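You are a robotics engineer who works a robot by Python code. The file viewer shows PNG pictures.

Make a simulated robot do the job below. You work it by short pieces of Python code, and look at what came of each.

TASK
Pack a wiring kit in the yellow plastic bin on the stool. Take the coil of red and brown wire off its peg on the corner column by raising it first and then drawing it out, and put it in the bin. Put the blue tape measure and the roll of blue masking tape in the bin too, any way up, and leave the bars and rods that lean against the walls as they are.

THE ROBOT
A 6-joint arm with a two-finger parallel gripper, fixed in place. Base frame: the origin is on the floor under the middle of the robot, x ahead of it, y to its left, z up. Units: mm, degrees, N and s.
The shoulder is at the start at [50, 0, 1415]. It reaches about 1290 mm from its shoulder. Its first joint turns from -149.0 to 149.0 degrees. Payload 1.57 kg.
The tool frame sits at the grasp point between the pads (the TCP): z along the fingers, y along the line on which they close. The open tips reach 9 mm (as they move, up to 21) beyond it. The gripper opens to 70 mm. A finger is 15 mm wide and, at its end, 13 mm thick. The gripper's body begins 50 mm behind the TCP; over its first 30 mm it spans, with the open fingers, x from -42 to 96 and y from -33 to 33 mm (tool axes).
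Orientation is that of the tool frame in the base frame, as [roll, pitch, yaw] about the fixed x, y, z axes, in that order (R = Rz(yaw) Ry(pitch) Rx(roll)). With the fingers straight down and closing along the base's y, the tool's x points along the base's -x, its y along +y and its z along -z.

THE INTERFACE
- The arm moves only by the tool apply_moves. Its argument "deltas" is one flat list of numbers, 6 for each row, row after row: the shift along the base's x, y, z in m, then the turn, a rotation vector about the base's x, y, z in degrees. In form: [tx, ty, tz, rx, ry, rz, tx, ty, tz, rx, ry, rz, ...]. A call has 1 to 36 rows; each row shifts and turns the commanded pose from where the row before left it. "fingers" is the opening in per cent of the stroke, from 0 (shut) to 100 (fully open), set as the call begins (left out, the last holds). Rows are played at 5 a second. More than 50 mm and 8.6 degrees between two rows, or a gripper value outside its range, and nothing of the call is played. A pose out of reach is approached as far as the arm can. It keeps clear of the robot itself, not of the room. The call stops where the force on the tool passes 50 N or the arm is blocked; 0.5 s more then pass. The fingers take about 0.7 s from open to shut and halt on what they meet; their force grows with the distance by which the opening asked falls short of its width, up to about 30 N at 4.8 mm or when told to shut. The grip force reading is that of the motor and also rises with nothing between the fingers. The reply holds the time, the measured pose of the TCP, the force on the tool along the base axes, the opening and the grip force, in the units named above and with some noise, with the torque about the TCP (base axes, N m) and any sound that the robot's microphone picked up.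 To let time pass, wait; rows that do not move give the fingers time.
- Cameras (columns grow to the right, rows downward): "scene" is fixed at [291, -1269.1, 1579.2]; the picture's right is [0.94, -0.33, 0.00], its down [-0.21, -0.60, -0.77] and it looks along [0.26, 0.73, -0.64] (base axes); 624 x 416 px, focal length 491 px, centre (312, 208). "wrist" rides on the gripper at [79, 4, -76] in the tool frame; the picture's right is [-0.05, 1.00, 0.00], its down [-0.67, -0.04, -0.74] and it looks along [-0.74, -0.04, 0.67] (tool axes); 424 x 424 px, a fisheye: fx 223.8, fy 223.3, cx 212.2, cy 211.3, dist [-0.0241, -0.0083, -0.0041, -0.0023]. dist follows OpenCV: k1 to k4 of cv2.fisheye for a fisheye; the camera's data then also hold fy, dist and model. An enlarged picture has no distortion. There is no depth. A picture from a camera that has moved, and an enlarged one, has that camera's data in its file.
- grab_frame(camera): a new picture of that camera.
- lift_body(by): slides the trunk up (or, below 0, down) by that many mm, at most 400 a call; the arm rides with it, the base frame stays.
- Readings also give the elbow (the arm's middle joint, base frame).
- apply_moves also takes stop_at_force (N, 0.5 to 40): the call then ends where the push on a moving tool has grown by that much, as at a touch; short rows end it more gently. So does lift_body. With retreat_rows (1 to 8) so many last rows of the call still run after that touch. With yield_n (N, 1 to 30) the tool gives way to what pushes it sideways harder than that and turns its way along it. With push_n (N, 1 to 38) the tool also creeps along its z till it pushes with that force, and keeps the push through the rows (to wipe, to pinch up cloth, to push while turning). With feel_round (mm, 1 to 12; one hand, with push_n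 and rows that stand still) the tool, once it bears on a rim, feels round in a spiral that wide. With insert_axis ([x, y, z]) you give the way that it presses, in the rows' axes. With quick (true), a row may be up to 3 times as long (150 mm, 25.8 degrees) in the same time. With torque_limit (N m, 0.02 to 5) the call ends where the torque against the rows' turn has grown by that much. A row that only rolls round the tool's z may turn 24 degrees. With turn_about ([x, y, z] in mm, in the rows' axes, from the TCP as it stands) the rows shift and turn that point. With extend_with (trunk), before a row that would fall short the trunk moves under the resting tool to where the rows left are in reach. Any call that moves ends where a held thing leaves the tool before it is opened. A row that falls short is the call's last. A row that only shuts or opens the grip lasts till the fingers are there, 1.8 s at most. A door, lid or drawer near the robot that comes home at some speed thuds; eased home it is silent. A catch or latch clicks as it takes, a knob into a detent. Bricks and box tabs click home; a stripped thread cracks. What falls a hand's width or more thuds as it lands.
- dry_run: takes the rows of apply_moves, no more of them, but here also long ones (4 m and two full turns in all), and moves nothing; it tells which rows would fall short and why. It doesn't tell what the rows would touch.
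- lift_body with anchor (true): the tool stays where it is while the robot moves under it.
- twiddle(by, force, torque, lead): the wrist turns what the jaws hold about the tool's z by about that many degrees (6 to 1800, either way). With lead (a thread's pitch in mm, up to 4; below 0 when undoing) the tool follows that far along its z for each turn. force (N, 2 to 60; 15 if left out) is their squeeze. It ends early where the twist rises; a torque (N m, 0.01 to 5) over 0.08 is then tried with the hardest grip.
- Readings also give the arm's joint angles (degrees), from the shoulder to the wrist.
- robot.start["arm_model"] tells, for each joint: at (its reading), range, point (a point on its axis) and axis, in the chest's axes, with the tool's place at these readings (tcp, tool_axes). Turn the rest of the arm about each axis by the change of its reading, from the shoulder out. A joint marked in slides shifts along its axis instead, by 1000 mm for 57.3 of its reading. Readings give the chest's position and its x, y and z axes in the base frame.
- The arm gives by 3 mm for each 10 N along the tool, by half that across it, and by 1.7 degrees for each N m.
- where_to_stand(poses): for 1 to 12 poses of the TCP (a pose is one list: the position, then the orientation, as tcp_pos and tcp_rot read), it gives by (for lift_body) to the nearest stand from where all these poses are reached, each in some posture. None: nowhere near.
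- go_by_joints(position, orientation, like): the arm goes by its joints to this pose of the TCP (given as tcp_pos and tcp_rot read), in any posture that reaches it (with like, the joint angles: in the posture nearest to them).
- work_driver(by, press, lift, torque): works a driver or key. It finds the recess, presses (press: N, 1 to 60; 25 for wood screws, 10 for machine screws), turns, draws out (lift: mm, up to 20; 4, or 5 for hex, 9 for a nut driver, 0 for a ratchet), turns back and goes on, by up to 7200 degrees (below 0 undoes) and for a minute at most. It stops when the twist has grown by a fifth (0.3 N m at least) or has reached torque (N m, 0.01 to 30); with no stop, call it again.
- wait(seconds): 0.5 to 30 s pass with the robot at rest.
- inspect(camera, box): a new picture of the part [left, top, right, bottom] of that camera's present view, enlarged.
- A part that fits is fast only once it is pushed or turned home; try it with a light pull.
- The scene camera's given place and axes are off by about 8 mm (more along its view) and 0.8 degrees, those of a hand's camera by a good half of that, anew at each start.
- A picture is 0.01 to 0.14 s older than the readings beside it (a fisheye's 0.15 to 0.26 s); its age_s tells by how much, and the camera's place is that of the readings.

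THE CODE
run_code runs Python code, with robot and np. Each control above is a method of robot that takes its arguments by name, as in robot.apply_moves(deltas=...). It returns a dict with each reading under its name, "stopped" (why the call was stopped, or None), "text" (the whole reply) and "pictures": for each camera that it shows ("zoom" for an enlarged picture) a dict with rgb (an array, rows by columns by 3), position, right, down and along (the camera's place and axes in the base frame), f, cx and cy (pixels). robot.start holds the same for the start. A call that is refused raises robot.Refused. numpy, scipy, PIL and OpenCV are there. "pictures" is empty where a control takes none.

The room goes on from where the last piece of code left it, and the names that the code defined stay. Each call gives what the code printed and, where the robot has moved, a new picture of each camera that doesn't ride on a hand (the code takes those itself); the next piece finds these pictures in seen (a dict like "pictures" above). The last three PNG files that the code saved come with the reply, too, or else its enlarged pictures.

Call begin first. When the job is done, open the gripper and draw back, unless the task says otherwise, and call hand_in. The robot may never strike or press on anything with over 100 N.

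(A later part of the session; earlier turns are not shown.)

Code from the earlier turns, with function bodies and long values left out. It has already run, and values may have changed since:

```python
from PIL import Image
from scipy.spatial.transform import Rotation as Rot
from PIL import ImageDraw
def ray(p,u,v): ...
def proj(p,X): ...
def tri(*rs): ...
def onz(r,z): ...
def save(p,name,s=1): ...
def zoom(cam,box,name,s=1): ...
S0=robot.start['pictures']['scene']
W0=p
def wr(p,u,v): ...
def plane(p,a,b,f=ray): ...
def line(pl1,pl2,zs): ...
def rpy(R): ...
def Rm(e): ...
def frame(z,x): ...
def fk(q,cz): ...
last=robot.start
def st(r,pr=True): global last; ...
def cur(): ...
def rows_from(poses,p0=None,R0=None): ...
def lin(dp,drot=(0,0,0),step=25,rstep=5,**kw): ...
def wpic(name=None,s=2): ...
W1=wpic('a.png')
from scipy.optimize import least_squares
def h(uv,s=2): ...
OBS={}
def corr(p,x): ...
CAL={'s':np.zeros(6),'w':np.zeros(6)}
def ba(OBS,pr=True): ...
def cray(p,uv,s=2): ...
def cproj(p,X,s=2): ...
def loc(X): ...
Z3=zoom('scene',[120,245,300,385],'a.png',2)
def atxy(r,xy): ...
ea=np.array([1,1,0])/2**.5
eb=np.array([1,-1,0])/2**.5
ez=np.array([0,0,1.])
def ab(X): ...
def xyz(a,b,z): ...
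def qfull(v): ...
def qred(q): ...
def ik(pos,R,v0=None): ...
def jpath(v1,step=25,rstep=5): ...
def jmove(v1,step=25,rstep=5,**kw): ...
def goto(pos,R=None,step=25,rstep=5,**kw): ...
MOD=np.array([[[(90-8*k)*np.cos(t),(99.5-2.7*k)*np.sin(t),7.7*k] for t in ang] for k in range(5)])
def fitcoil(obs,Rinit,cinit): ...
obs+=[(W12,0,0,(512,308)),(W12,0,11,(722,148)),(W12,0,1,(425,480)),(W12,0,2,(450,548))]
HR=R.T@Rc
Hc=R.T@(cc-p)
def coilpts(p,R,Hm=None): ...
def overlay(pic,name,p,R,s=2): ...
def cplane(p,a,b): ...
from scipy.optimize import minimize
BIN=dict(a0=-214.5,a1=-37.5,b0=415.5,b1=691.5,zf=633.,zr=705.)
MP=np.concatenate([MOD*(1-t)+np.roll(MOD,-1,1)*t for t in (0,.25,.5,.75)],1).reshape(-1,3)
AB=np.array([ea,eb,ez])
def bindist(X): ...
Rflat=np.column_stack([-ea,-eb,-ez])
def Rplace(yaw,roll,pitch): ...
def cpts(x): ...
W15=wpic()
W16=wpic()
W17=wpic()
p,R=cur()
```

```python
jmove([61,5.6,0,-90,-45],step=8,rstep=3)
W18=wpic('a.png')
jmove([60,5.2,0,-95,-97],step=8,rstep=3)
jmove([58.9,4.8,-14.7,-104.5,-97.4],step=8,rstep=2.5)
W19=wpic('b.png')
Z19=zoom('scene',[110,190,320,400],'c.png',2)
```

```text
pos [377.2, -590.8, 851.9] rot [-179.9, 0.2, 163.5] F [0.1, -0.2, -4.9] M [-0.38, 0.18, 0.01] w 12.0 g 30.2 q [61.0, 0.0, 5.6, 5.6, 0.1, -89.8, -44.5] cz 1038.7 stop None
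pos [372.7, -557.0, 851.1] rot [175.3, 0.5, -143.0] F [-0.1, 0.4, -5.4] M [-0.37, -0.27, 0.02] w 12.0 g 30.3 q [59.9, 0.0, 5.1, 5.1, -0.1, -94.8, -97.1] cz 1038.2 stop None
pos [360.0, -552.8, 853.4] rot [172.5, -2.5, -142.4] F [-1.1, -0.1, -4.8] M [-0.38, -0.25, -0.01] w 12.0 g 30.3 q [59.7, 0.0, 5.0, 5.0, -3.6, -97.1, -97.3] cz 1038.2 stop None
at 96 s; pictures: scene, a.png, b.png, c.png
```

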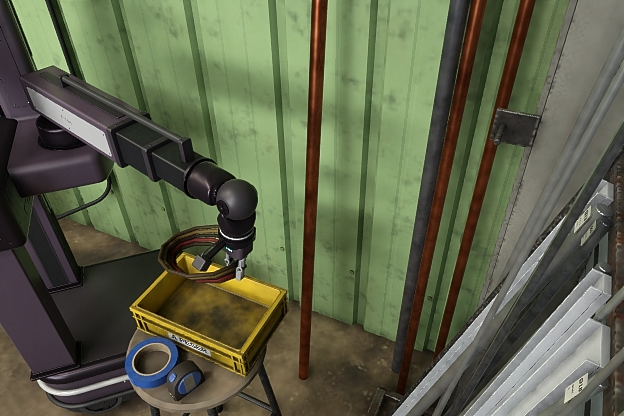

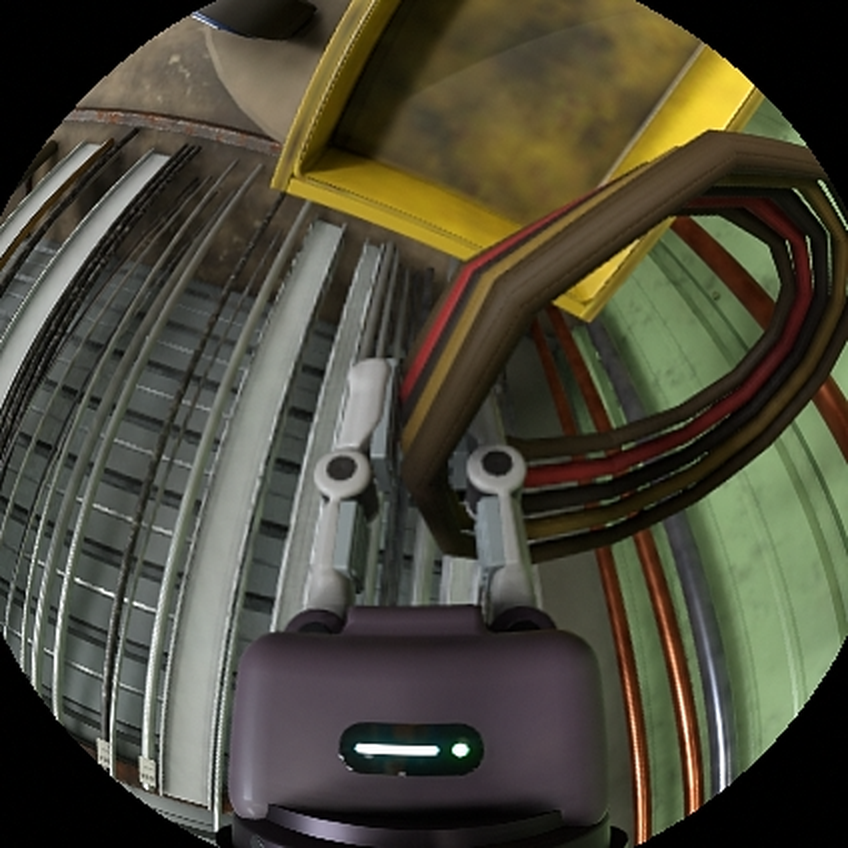

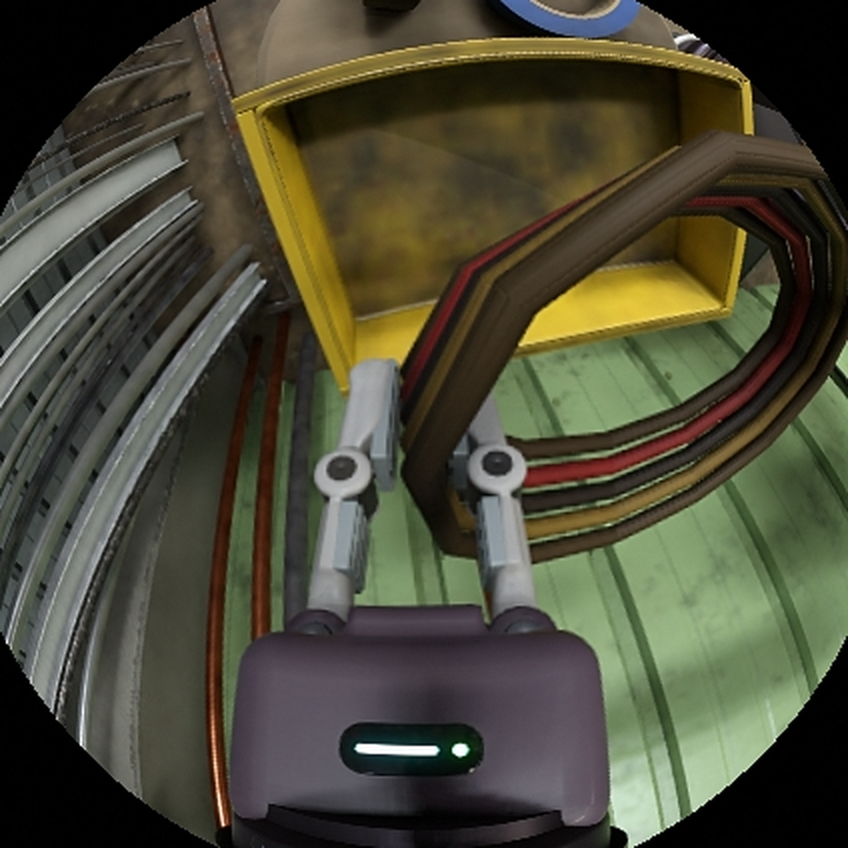

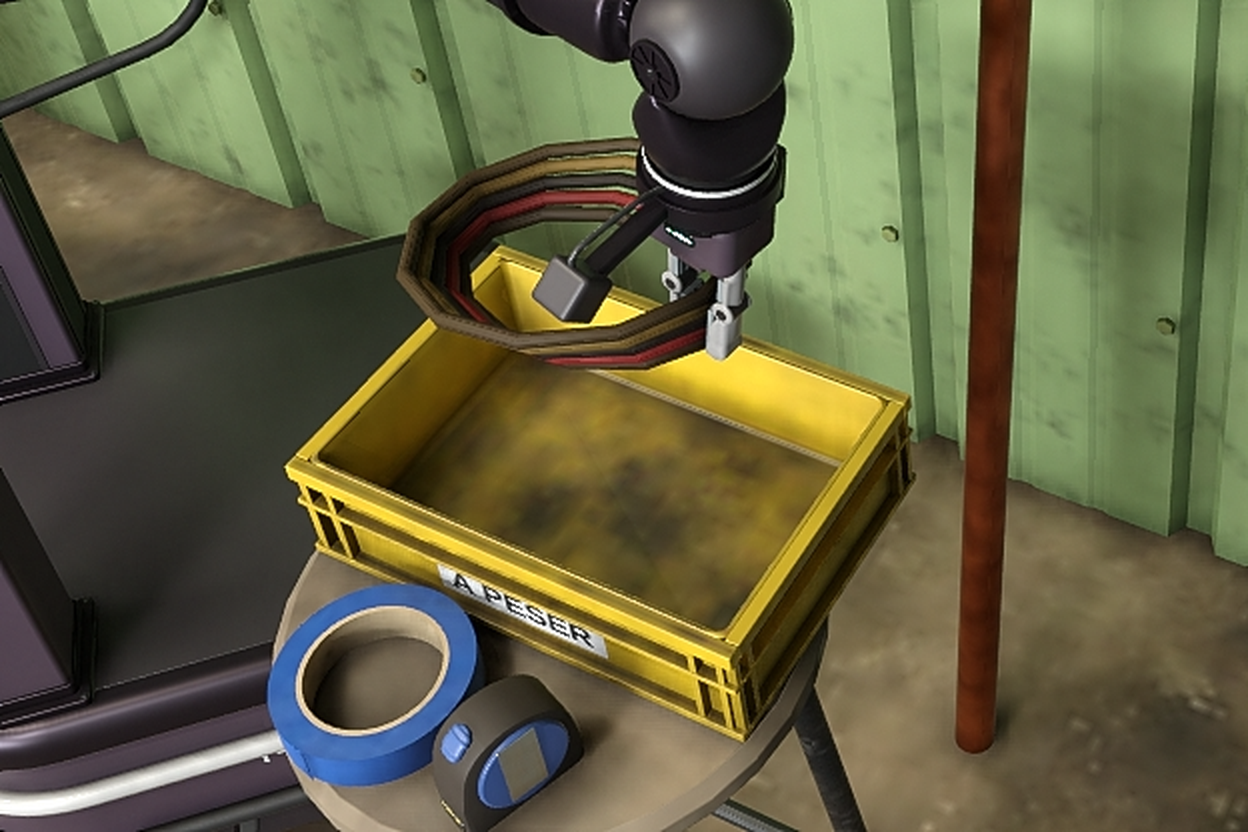

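```python
print(last['text'])
rows=jpath(np.array([58.9,4.8,-14.7,-104.5,-97.4]),8,2.5)
print(rows.round(4).tolist()[0],robot.dry_run(deltas=rows.ravel().tolist())['text'])
OBS['bFL']=[('s',Z3,h((146,372))),('w',W0,h((484,33)))]
OBS['bBL']=[('s',Z3,h((468,41))),('w',W0,h((594,137))),('w',W19,h((734,316)))]
OBS['bBR']=[('s',Z3,h((1083,267))),('w',W0,h((440,268))),('w',W1,h((456,135))),('w',W17,h((557,178))),('w',W18,h((590,322)))]
OBS['bFR']=[('s',Z3,h((812,662))),('w',W0,h((331,187))),('w',W17,h((226,309))),('w',W18,h((271,188))),('w',W19,h((232,101)))]
OBS['iFL']=[('s',Z3,h((190,360))),('w',W19,h((741,83)))]
OBS['iBL']=[('s',Z3,h((470,63))),('w',W19,h((727,304)))]
OBS['iFR']=[('s',Z3,h((807,625))),('w',W19,h((263,110))),('w',W17,h((229,281))),('w',W18,h((297,174)))]
OBS['iBR']=[('s',Z3,h((1043,272))),('w',W17,h((534,167))),('w',W18,h((580,301)))]
OBS['fBL']=[('s',Z3,h((503,190))),('w',W19,h((673,262)))]
P=ba(OBS,pr=False);print(CAL)
for k in P:
    if k[1] in 'FB':print(k,ab(P[k]),tri(*[ray(corr(p,CAL[c]),*uv) for c,p,uv in OBS[k]])[1])
```

```text
t: 95.3
tcp_pos: [360.0, -552.8, 853.4]
tcp_rot: [172.5, -2.5, -142.4]
ft_force: [-1.1, -0.1, -4.8]
moment: [-0.38, -0.25, -0.01]
width: 12.0
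grip_force: 30.3
joint angles: [59.7, 0.0, 5.0, 5.0, -3.6, -97.1, -97.3]
elbow: [332.4, -481.1, 1039.3]
out of reach, approached as far as the arm can: row 3 (row 3: the arm can't take that pose from this posture; short by 6.0 mm and 2.0 degrees)
joints allow a turn about the tool's z of: [270.0, -70.0]
trunk travel left (down, up): [-531.0, 439.0]
chest position: [0.2, 0.5, 1038.2]
chest axes: [[1.0, 0.0, 0.0001], [0.0, 1.0, 0.0002], [-0.0001, -0.0002, 1.0]]
[-0.0064, 0.0022, 0.001, 0.1279, 2.2164, 0.0524] every row is in reach
{'s': array([-1.3,  2.8, -2.9,  0.5, -1. ,  0.4]), 'w': array([-0.3, -5.5, -2. ,  0.3,  0.1,  0.4])}
bFL [-230.4  399.2  707.6] [0.6, 0.6]
bBL [-28.1 395.7 705.4] [1.1, 1.8, 1.2]
bBR [-31.3 698.5 708.1] [1.2, 1.3, 1.8, 1.7, 0.9]
bFR [-229.   699.3  705.5] [0.6, 1.9, 1.4, 1.1, 0.1]
iFL [-217.4  408.4  705.5] [0.3, 0.3]
iBL [-40.4 406.  705.2] [0.7, 0.7]
iFR [-217.8  686.9  704.1] [1.3, 1.1, 1.0, 1.1]
iBR [-44.5 688.6 709.9] [1.5, 0.6, 2.1]
fBL [-21.4 387.2 600.4] [0.1, 0.1]
at 96 s; pictures: scene
```

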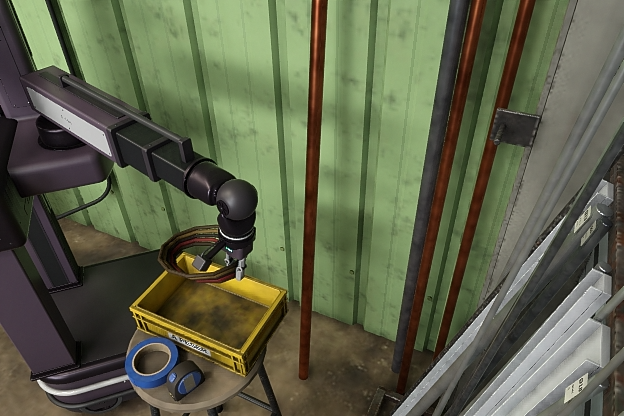

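```python
BIN=dict(a0=-218.,a1=-41.5,b0=409.,b1=687.,zf=634.,zr=706.)
Rc_t=Rplace(-13.2,-16,0.9);cc_t=xyz(-130,516,684)
Rt=Rc_t@HR.T;pt=cc_t-Rt@Hc;vt_,czt,e=ik(pt,Rt,[58,5,0,-105,-90]);print(ab(pt),vt_,czt)
jmove(vt_,step=8,rstep=2.5);print(last['text'])
p,R=cur();print(ab(p),(coilpts(p,R)[:,2]).min()-4.5)
st(robot.lift_body(by=722-((coilpts(p,R)[:,2]).min()-4.5),stop_at_force=4))
W20=wpic();p,R=cur()
Z20=zoom('scene',[110,200,320,400],'c.png',2)
def ovbin(name,pic,s=2):
    im=Image.open(name);d=ImageDraw.Draw(im);B=BIN
    cs=[xyz(B['a0'],B['b0'],B['zr']),xyz(B['a1'],B['b0'],B['zr']),xyz(B['a1'],B['b1'],B['zr']),xyz(B['a0'],B['b1'],B['zr'])]
    for i in range(4):
        for t in np.linspace(0,1,15):
            u,v=cproj(pic,cs[i]*(1-t)+cs[(i+1)%4]*t,s);d.ellipse([u-2,v-2,u+2,v+2],fill='red')
    im.save(name)
overlay(W20,'a.png',p,R);ovbin('a.png',W20);overlay(Z20,'c.png',p,R);ovbin('c.png',Z20)
```

```text
[-156.9  605.6  677.4] [  59.2    4.8  -14.8 -104.4  -97.7] 851.495942062317
pos [318.0, -539.4, 863.5] rot [163.7, -13.0, -141.5] F [0.0, -1.3, -5.0] M [-0.39, -0.28, 0.01] w 12.0 g 29.9 q [59.2, 0.0, 4.8, 4.8, -15.1, -104.4, -97.8] cz 1037.2 stop None
t: 97.6
tcp_pos: [318.0, -539.4, 863.5]
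tcp_rot: [163.7, -13.0, -141.5]
ft_force: [0.0, -1.3, -5.0]
moment: [-0.39, -0.28, 0.01]
width: 12.0
grip_force: 29.9
joint angles: [59.2, 0.0, 4.8, 4.8, -15.1, -104.4, -97.8]
elbow: [328.7, -469.2, 1038.6]
joints allow a turn about the tool's z of: [270.0, -70.0]
trunk travel left (down, up): [-531.0, 439.0]
chest position: [-0.2, 0.1, 1037.2]
chest axes: [[1.0, 0.0, 0.0], [0.0, 1.0, 0.0002], [0.0, -0.0002, 1.0]]
[-156.6  606.3  863.5] 820.0453621016974
pos [317.4, -541.1, 765.1] rot [163.7, -13.0, -141.5] F [0.0, 0.2, -5.2] M [-0.43, -0.21, 0.0] w 12.0 g 30.1 q [59.3, 0.0, 4.8, 4.8, -15.0, -104.4, -97.8] cz 940.5 stop None
at 105 s; pictures: scene, a.png, c.png
```

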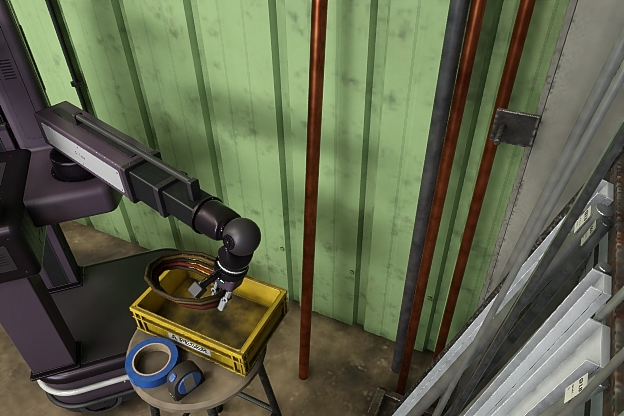

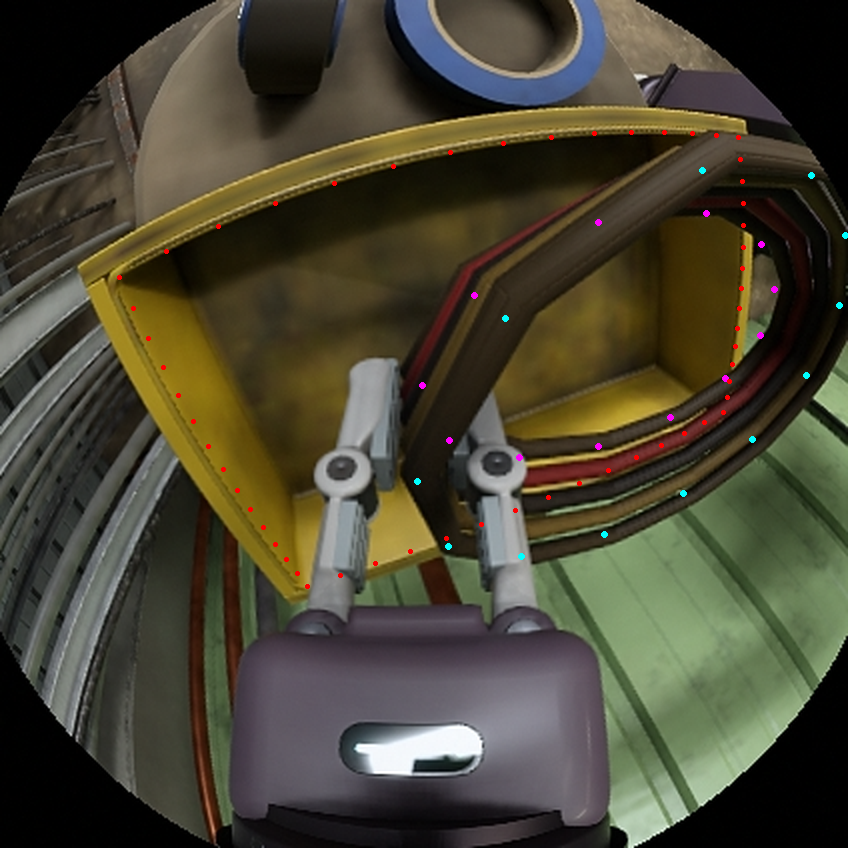

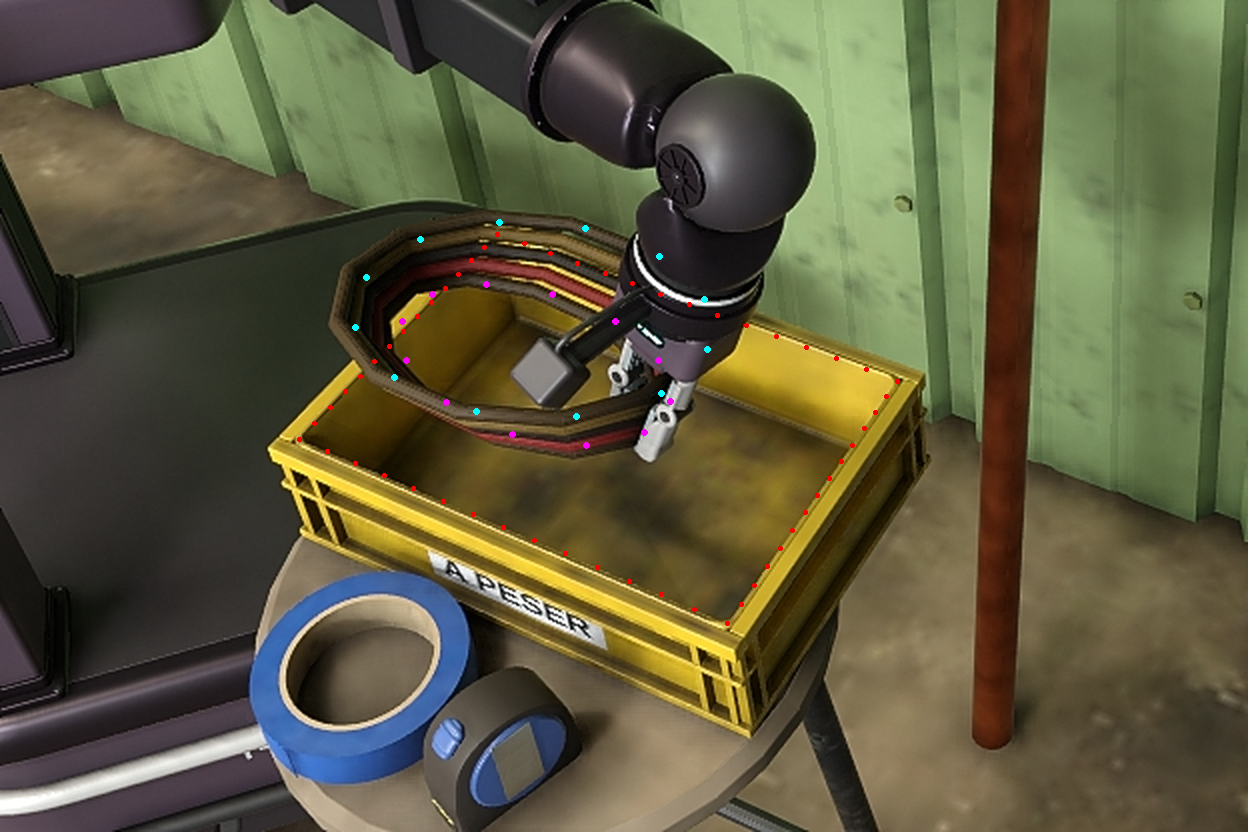

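```python
Z21=zoom('scene',[125,240,245,330],'a.png',2)
C21=zoom('wrist',[260,50,424,290],'b.png',2)
overlay(Z21,'a.png',p,R);overlay(C21,'b.png',p,R);ovbin('b.png',C21)
```

```text
at 105 s; pictures: a.png, b.png
```

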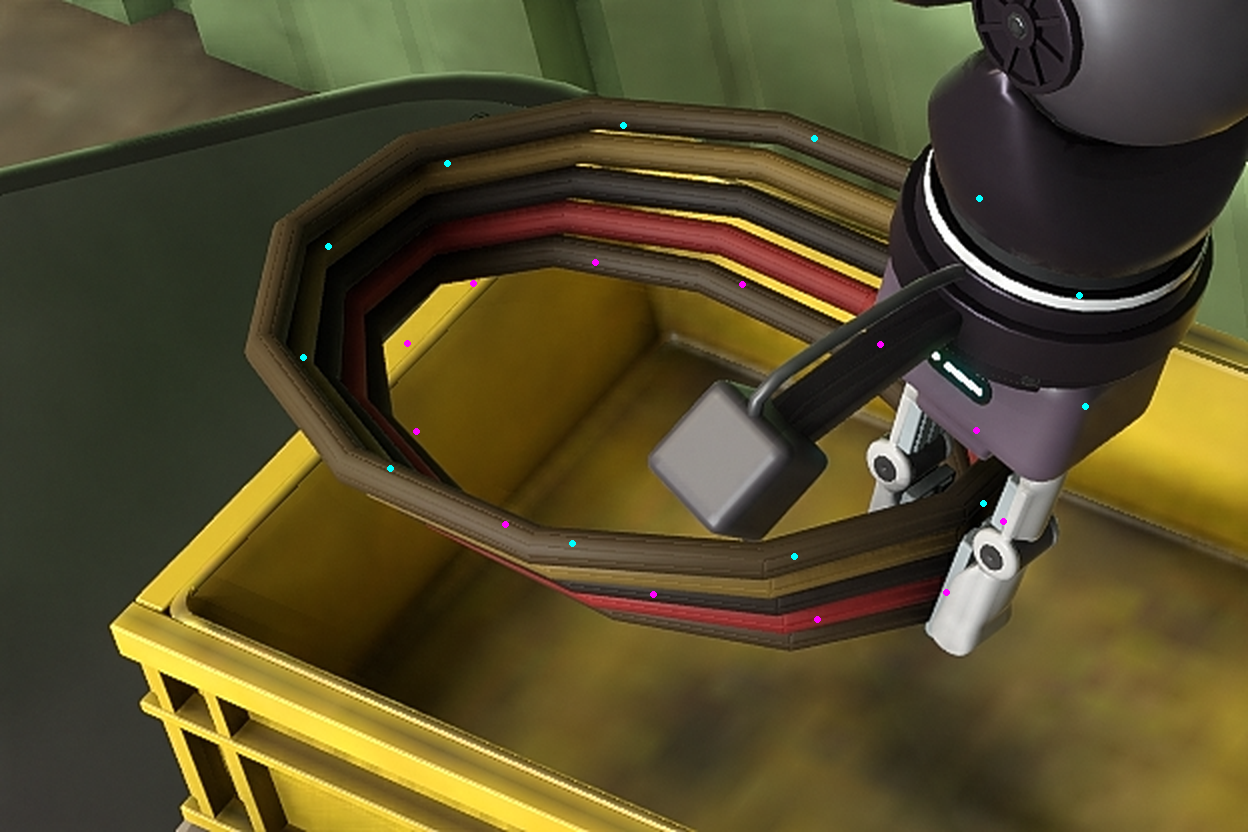

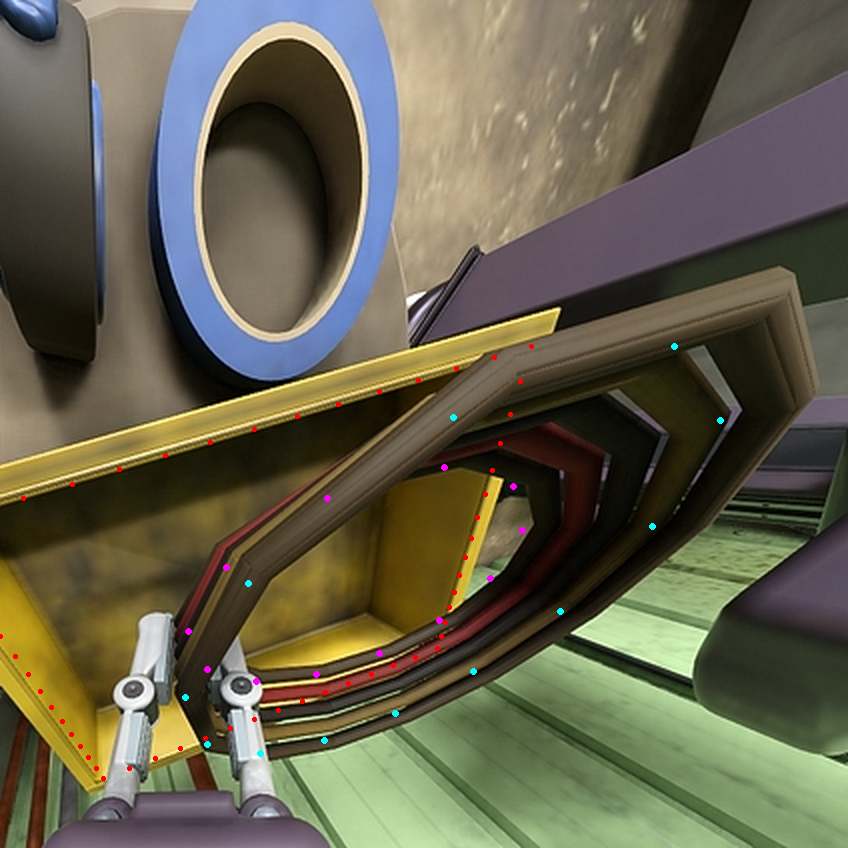

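```python
pose12=(np.array([911.9,-586.9,931.3]),Rm([63.0,0.3,134.7]));pose20=cur();pose19=(np.array([360.0,-552.8,853.4]),Rm([172.5,-2.5,-142.4]))
COBS=[(p_,k,i,uv,pose12) for p_,k,i,uv in obs]
COBS+=[(Z21,0,i,uv,pose20) for i,uv in {0:(765,557),11:(535,545),10:(345,465),9:(263,345),8:(288,228),7:(418,147),6:(592,112),5:(785,125)}.items()]
COBS+=[(Z21,4,i,uv,pose20) for i,uv in {7:(440,268),6:(560,253),5:(705,275),0:(792,635)}.items()]
COBS+=[(Z21,3,i,uv,pose20) for i,uv in {8:(353,300),7:(433,238),6:(567,216),5:(725,238),0:(785,618)}.items()]
COBS+=[(C21,0,i,uv,pose20) for i,uv in {0:(245,570),11:(505,372),10:(780,292),9:(795,395),1:(188,697),2:(208,745)}.items()]
COBS+=[(C21,3,i,uv,pose20) for i,uv in {10:(548,433),9:(588,465),8:(582,520)}.items()]
COBS+=[(W20,0,0,(508,305),pose20),(W20,0,11,(722,148),pose20)]
OBS['bFR']+=[('w',W20,h((78,268)))];OBS['iFR']+=[('w',W20,h((112,280)))];OBS['bBR']+=[('w',W20,h((290,600)))];OBS['bFL']+=[('w',C21,h((560,308))),('s',Z21,h((110,627)))]
OBS.pop('fBL',None)
OBS['fBL']=[('s',Z21,h((662,335))),('w',W20,h((658,366))),('w',C21,h((370,613)))]
def ba2():
    keys=list(OBS)
    X0=np.concatenate([P[k] for k in keys])
    def res(x):
        cal={'s':x[:6],'w':x[6:12]};out=list(x[:6]/[6,6,10,.6,.6,.6])+list(x[6:12]/[3.5,3.5,5,.4,.4,.4])
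        cache={}
        def cc_(p,c):
            if id(p) not in cache: cache[id(p)]=corr(p,cal[c])
            return cache[id(p)]
        for i,k in enumerate(keys):
            for c,p,uv in OBS[k]:
                out+=list((proj(cc_(p,c),x[18+3*i:21+3*i])-uv)/max(1.0,p['f']*0.0015))
        Rh=Rot.from_rotvec(x[12:15]).as_matrix()@HR
        for p,k,i,uv,(tp,tR) in COBS:
            c='s' if np.allclose(p['position'],S0['position'],atol=1) else 'w'
            X=tR@(Rh@MOD[k,i]+x[15:18])+tp
            out+=list((proj(cc_(p,c),X)-h(uv))/(max(1.0,p['f']*0.0015) if c=='s' else 3))
        return np.array(out)
    s=least_squares(res,np.r_[CAL['s'],CAL['w'],0,0,0,Hc,X0],loss='soft_l1',x_scale='jac',max_nfev=25)
    CAL['s'],CAL['w']=s.x[:6],s.x[6:12];print(CAL,np.sqrt(np.mean(s.fun**2)))
    return {k:s.x[18+3*i:21+3*i] for i,k in enumerate(keys)},Rot.from_rotvec(s.x[12:15]).as_matrix()@HR,s.x[15:18]
P,HR,Hc=ba2();print(HR.round(2).tolist(),Hc)
for k in P:
    if k[1] in 'FB':print(k,ab(P[k]),tri(*[ray(corr(p_,CAL[c]),*uv) for c,p_,uv in OBS[k]])[1])
p,R=cur();Q=coilpts(p,R)@AB.T;print(Q.min(0)-4.5,Q.max(0)+4.5)
overlay(Z21,'a.png',p,R);overlay(C21,'b.png',p,R)
```

```text
{'s': array([-5. ,  1.9,  1.2,  0.4, -0.8,  0.3]), 'w': array([ 0.8, -6.7,  0.3,  0.1, -0.1,  0.3])} 0.8073204243771843
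[[0.99, -0.11, 0.06], [0.12, 0.95, -0.27], [-0.02, 0.28, 0.96]] [-9.6 94.  13.8]
bFL [-227.8  400.9  704.6] [0.5, 0.7, 0.9, 0.7]
bBL [-28.2 398.9 705. ] [1.3, 1.8, 2.1]
bBR [-30.5 700.6 704.5] [0.9, 2.1, 1.2, 2.1, 1.6, 2.1]
bFR [-228.1  699.9  704.8] [0.1, 1.3, 1.5, 1.0, 1.8, 0.3]
iFL [-215.9  411.6  705.4] [0.5, 0.5]
iBL [-46.7 416.5 713. ] [1.2, 1.2]
iFR [-216.9  688.2  704.4] [1.9, 2.6, 0.8, 0.8, 1.4]
iBR [-44.2 690.  708. ] [2.3, 0.2, 2.3]
fBL [-47.3 418.4 641.2] [0.1, 0.5, 0.4]
[-223.9  413.5  725.5] [-46.6 616.4 805.4]
at 105 s; pictures: a.png, b.png
```

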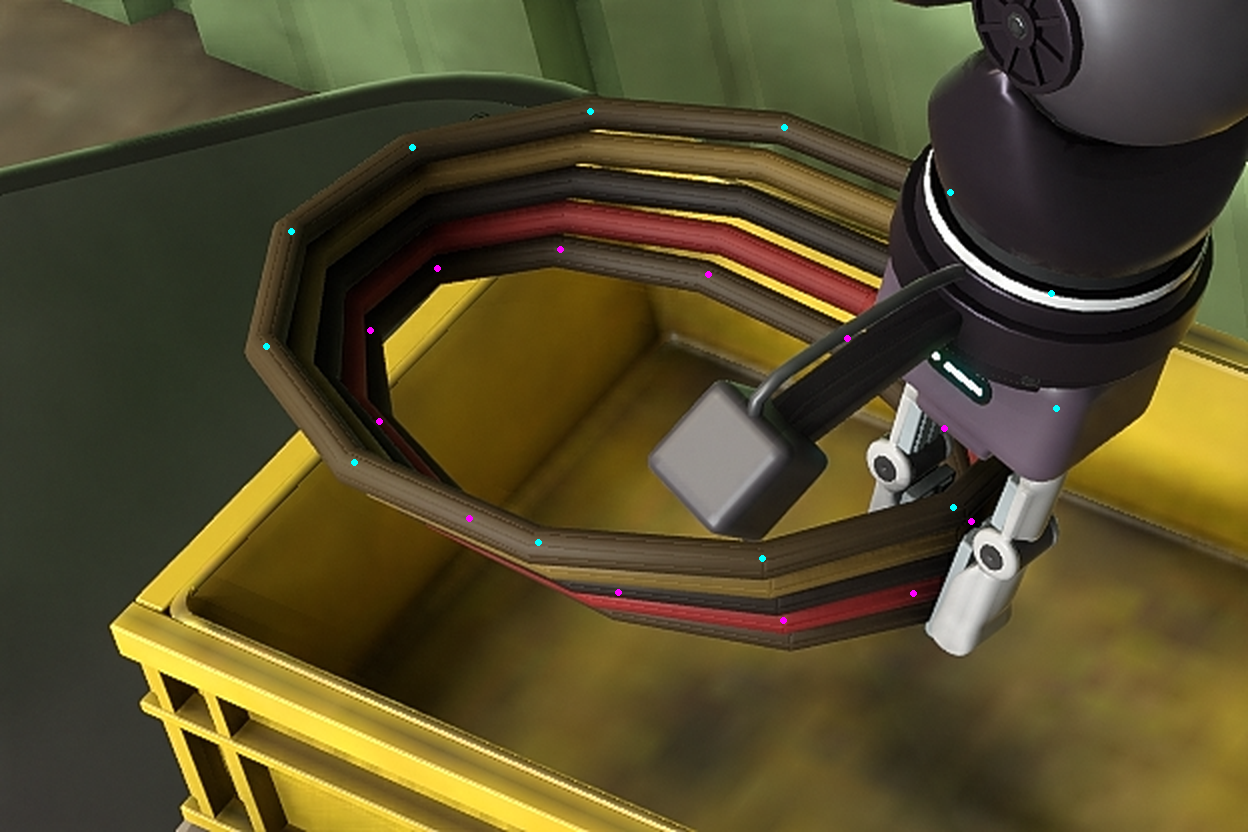

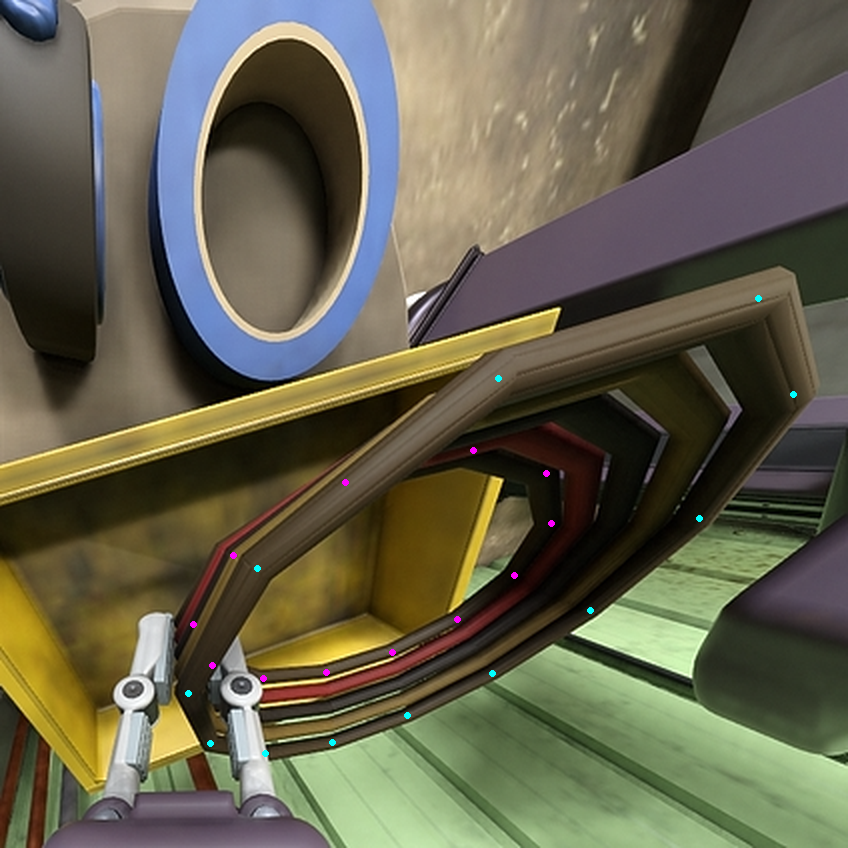

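```python
BIN=dict(a0=-217.,a1=-40.5,b0=412.,b1=688.5,zf=634.,zr=705.)
p,R=cur();goto(p+4*ea+6*eb,R,step=5)
p,R=cur();Q=coilpts(p,R)@AB.T;print(Q.min(0)-4.5,Q.max(0)+4.5)
st(robot.lift_body(by=-60,stop_at_force=2.5))
st(robot.wait(seconds=1))
p,R=cur();print(ab(p),bindist(coilpts(p,R)).min(1)-4.5)
W22=wpic('a.png');Z22=zoom('scene',[110,220,320,400],'c.png',2)
```

```text
pos [323.7, -543.2, 764.8] rot [163.7, -13.0, -141.5] F [1.4, -0.5, -4.0] M [-0.37, -0.27, -0.02] w 12.0 g 29.7 q [58.8, 0.0, 5.0, 5.0, -14.9, -104.5, -97.4] cz 940.3 stop None
ab [-155.2  613.   764.8]
[-220.9  419.4  725.2] [-43.7 622.4 805.1]
pos [324.3, -542.4, 703.8] rot [163.7, -13.0, -141.5] F [-0.7, -0.1, -4.4] M [-0.38, -0.27, -0.02] w 12.0 g 29.1 q [58.8, 0.0, 5.0, 5.0, -14.9, -104.5, -97.4] cz 879.1 stop None
pos [324.3, -542.3, 704.0] rot [163.7, -13.0, -141.5] F [0.0, 0.2, -5.6] M [-0.41, -0.27, -0.04] w 12.0 g 29.9 q [58.8, 0.0, 5.0, 5.0, -14.9, -104.5, -97.4] cz 879.3 stop None
[-154.1  612.8  704. ] [30.4 11.9  2.1  9.2 67.4]
at 111 s; pictures: scene, a.png, c.png
```

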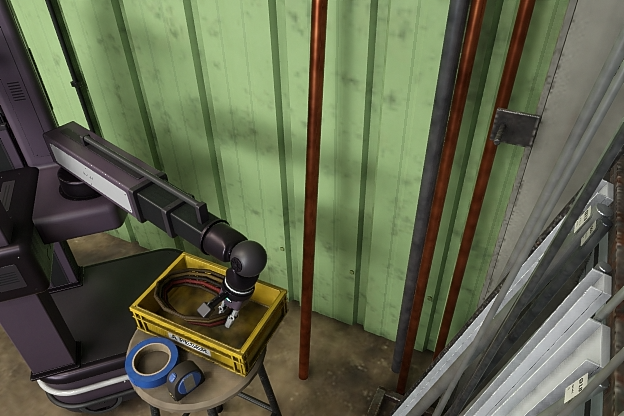

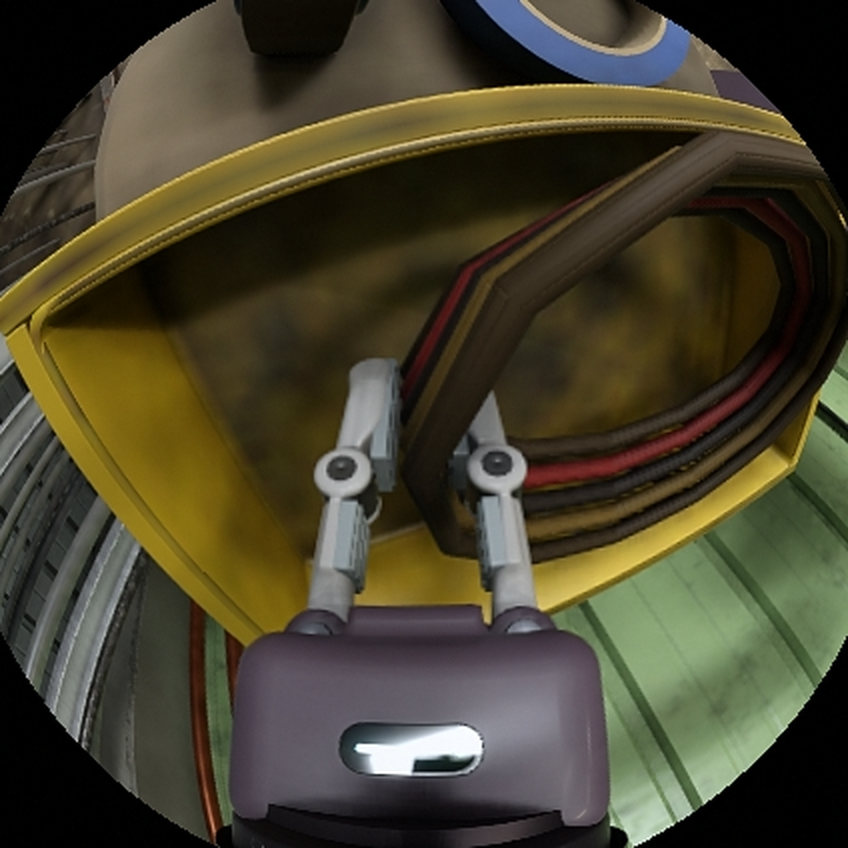

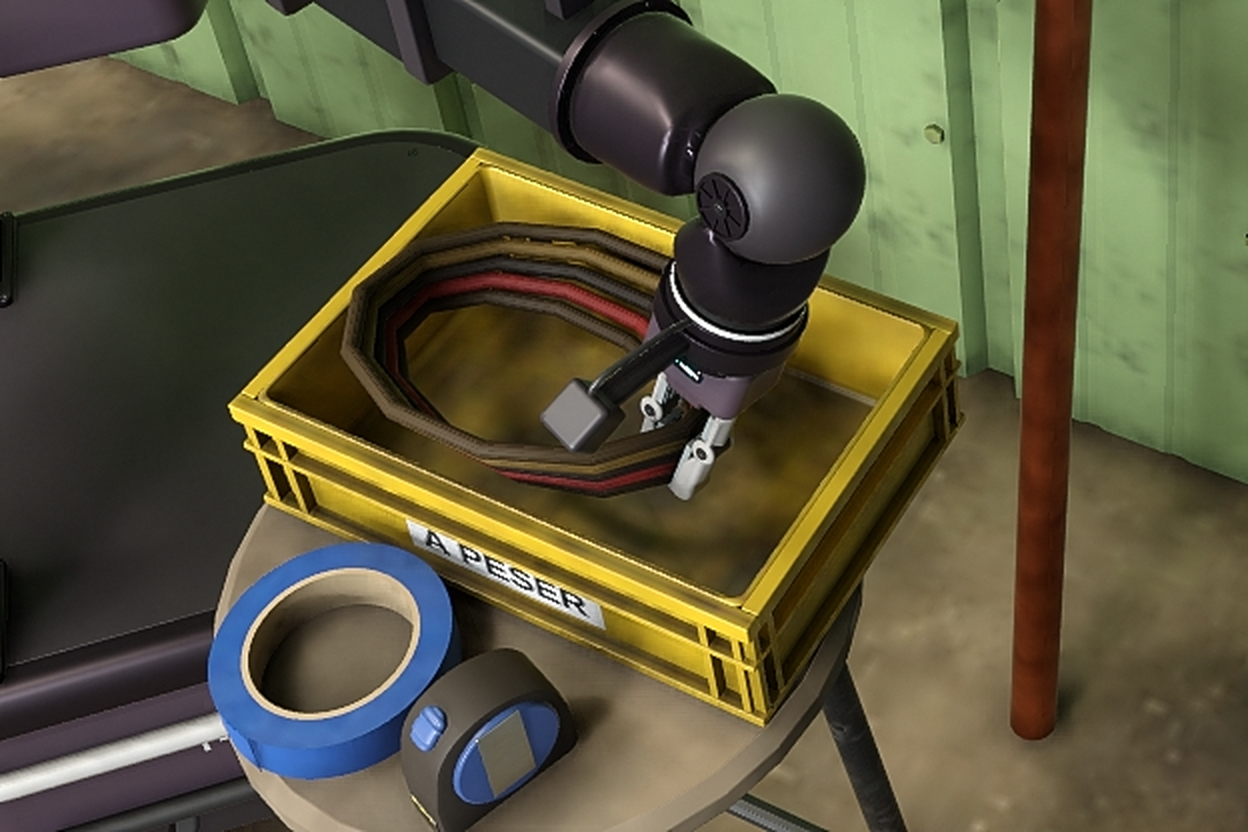

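```python
p,R=cur();goto(p-5*eb+0.5*ea,R,step=5,stop_at_force=2.5)
st(robot.lift_body(by=-20,stop_at_force=2.5))
st(robot.wait(seconds=1))
for i in range(5):
    if last['ft_force'][2]>-3: break
    st(robot.lift_body(by=-3,stop_at_force=2.5),False)
    st(robot.wait(seconds=1))
p,R=cur();print(ab(p),bindist(coilpts(p,R)).min(1)-4.5)
W23=wpic('a.png');Z23=zoom('scene',[110,220,320,400],'c.png',2)
```

```text
pos [321.5, -538.0, 704.7] rot [163.7, -13.0, -141.5] F [-0.4, -0.1, -4.7] M [-0.38, -0.28, -0.03] w 12.0 g 29.4 q [58.8, 0.0, 4.8, 4.8, -14.9, -104.5, -97.4] cz 879.3 stop None
ab [-153.1  607.8  704.7]
pos [321.9, -540.1, 685.6] rot [163.7, -13.0, -141.5] F [0.0, 0.0, -4.6] M [-0.41, -0.26, 0.01] w 12.0 g 29.4 q [58.8, 0.0, 4.8, 4.8, -14.9, -104.5, -97.4] cz 859.8 stop None
pos [321.8, -540.0, 685.8] rot [163.7, -13.0, -141.5] F [0.8, -0.1, -4.9] M [-0.42, -0.27, -0.01] w 12.0 g 29.2 q [58.8, 0.0, 4.8, 4.8, -14.9, -104.5, -97.4] cz 859.9 stop None
pos [321.3, -539.4, 680.5] rot [163.7, -13.0, -141.5] F [0.1, -0.4, -5.0] M [-0.38, -0.26, 0.02] w 12.0 g 30.0 q [58.8, 0.0, 4.8, 4.8, -15.0, -104.5, -97.4] cz 856.3 stop None
pos [320.6, -538.9, 678.6] rot [163.7, -13.0, -141.5] F [0.2, -0.3, -4.3] M [-0.36, -0.25, 0.03] w 12.0 g 29.8 q [58.9, 0.0, 4.8, 4.8, -15.0, -104.5, -97.4] cz 853.4 stop None
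pos [320.1, -539.1, 678.2] rot [163.7, -13.0, -141.5] F [0.0, 0.5, -4.1] M [-0.36, -0.25, -0.01] w 12.0 g 30.0 q [58.9, 0.0, 4.8, 4.8, -15.0, -104.5, -97.5] cz 853.0 stop None
pos [321.7, -540.0, 679.2] rot [163.7, -13.0, -141.5] F [0.6, 0.1, -4.0] M [-0.4, -0.3, -0.02] w 12.0 g 30.1 q [58.9, 0.0, 4.8, 4.8, -15.0, -104.5, -97.5] cz 852.9 stop None
pos [321.4, -540.2, 679.7] rot [163.7, -13.0, -141.5] F [-0.3, 0.7, -5.0] M [-0.42, -0.27, 0.0] w 12.0 g 29.9 q [58.9, 0.0, 4.8, 4.8, -15.0, -104.5, -97.5] cz 853.5 stop None
[-154.7  609.2  679.7] [ 6.1  1.4  2.7  3.6 69.9]
at 125 s; pictures: scene, a.png, c.png
```

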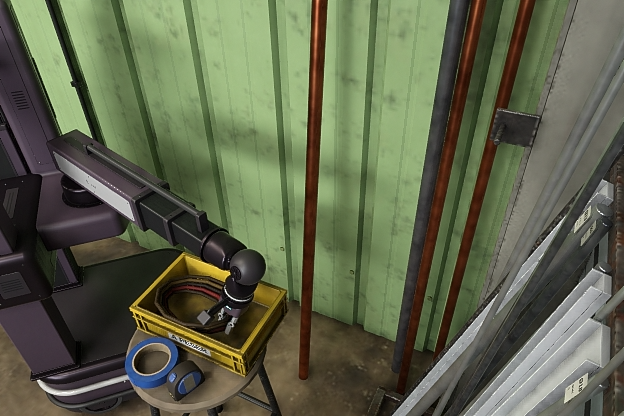

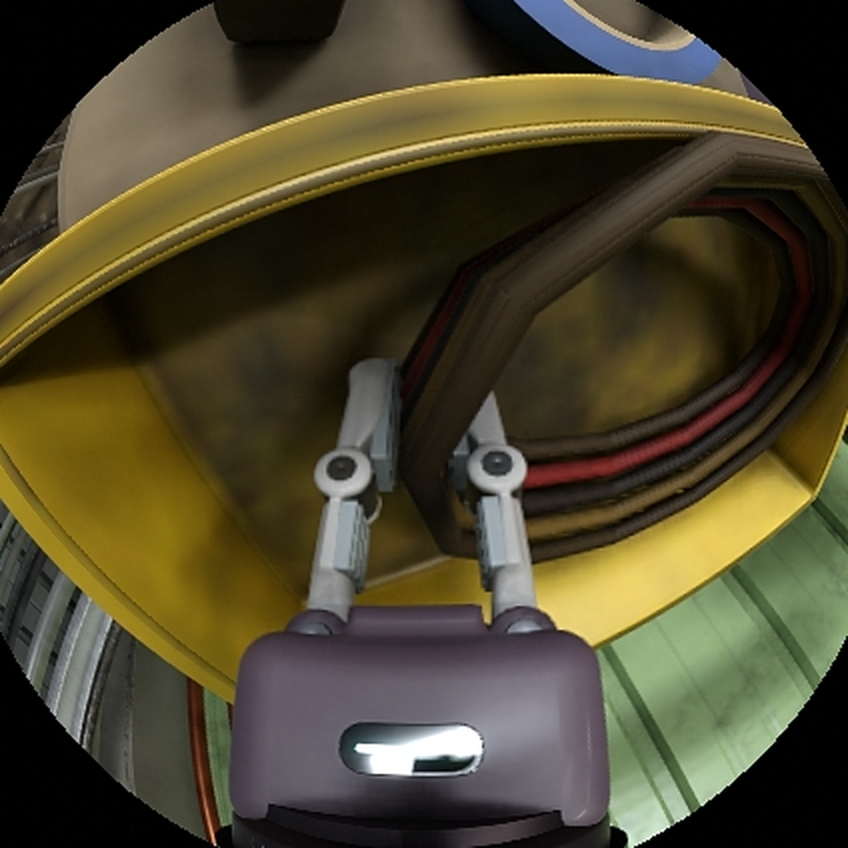

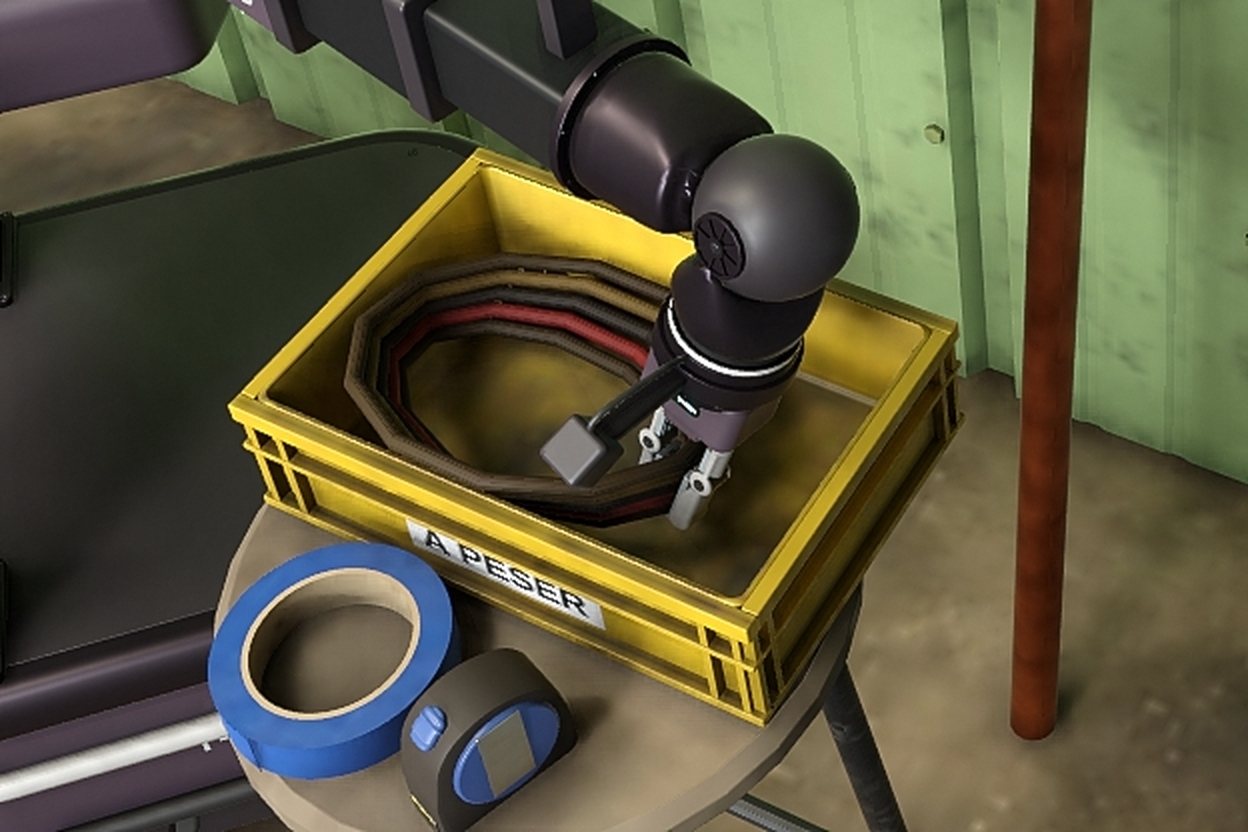

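```python
r=st(robot.lift_body(by=-6,stop_at_force=6));print(r['text'])
st(robot.wait(seconds=1))
p,R=cur();print(ab(p),bindist(coilpts(p,R)).min(1)-4.5)
W24=wpic('a.png');Z24=zoom('scene',[110,220,320,400],'c.png',2)
```

```text
pos [320.8, -540.0, 678.0] rot [163.7, -12.9, -141.5] F [-0.1, 0.6, -4.1] M [-0.38, -0.26, 0.01] w 12.0 g 30.6 q [58.9, 0.0, 4.8, 4.8, -14.9, -104.5, -97.5] cz 852.1 stop the force on the tool changed by as much as was asked; the commanded pose is now the measured one
t: 125.8
tcp_pos: [320.8, -540.0, 678.0]
tcp_rot: [163.7, -12.9, -141.5]
ft_force: [-0.1, 0.6, -4.1]
moment: [-0.38, -0.26, 0.01]
width: 12.0
grip_force: 30.6
joint angles: [58.9, 0.0, 4.8, 4.8, -14.9, -104.5, -97.5]
elbow: [334.4, -470.5, 850.7]
trunk travel left (down, up): [-347.0, 623.0]
chest position: [-0.6, -0.4, 852.1]
chest axes: [[1.0, 0.0, 0.0001], [0.0, 1.0, 0.0002], [-0.0001, -0.0002, 1.0]]
stopped: the force on the tool changed by as much as was asked; the commanded pose is now the measured one
pos [320.7, -540.0, 678.0] rot [163.7, -13.0, -141.5] F [-0.1, -0.4, -5.0] M [-0.36, -0.23, 0.02] w 12.0 g 29.6 q [58.9, 0.0, 4.8, 4.8, -15.0, -104.5, -97.5] cz 852.0 stop None
[-155.1  608.6  678. ] [ 4.4  1.1  3.   3.  70.5]
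at 127 s; pictures: scene, a.png, c.png
```

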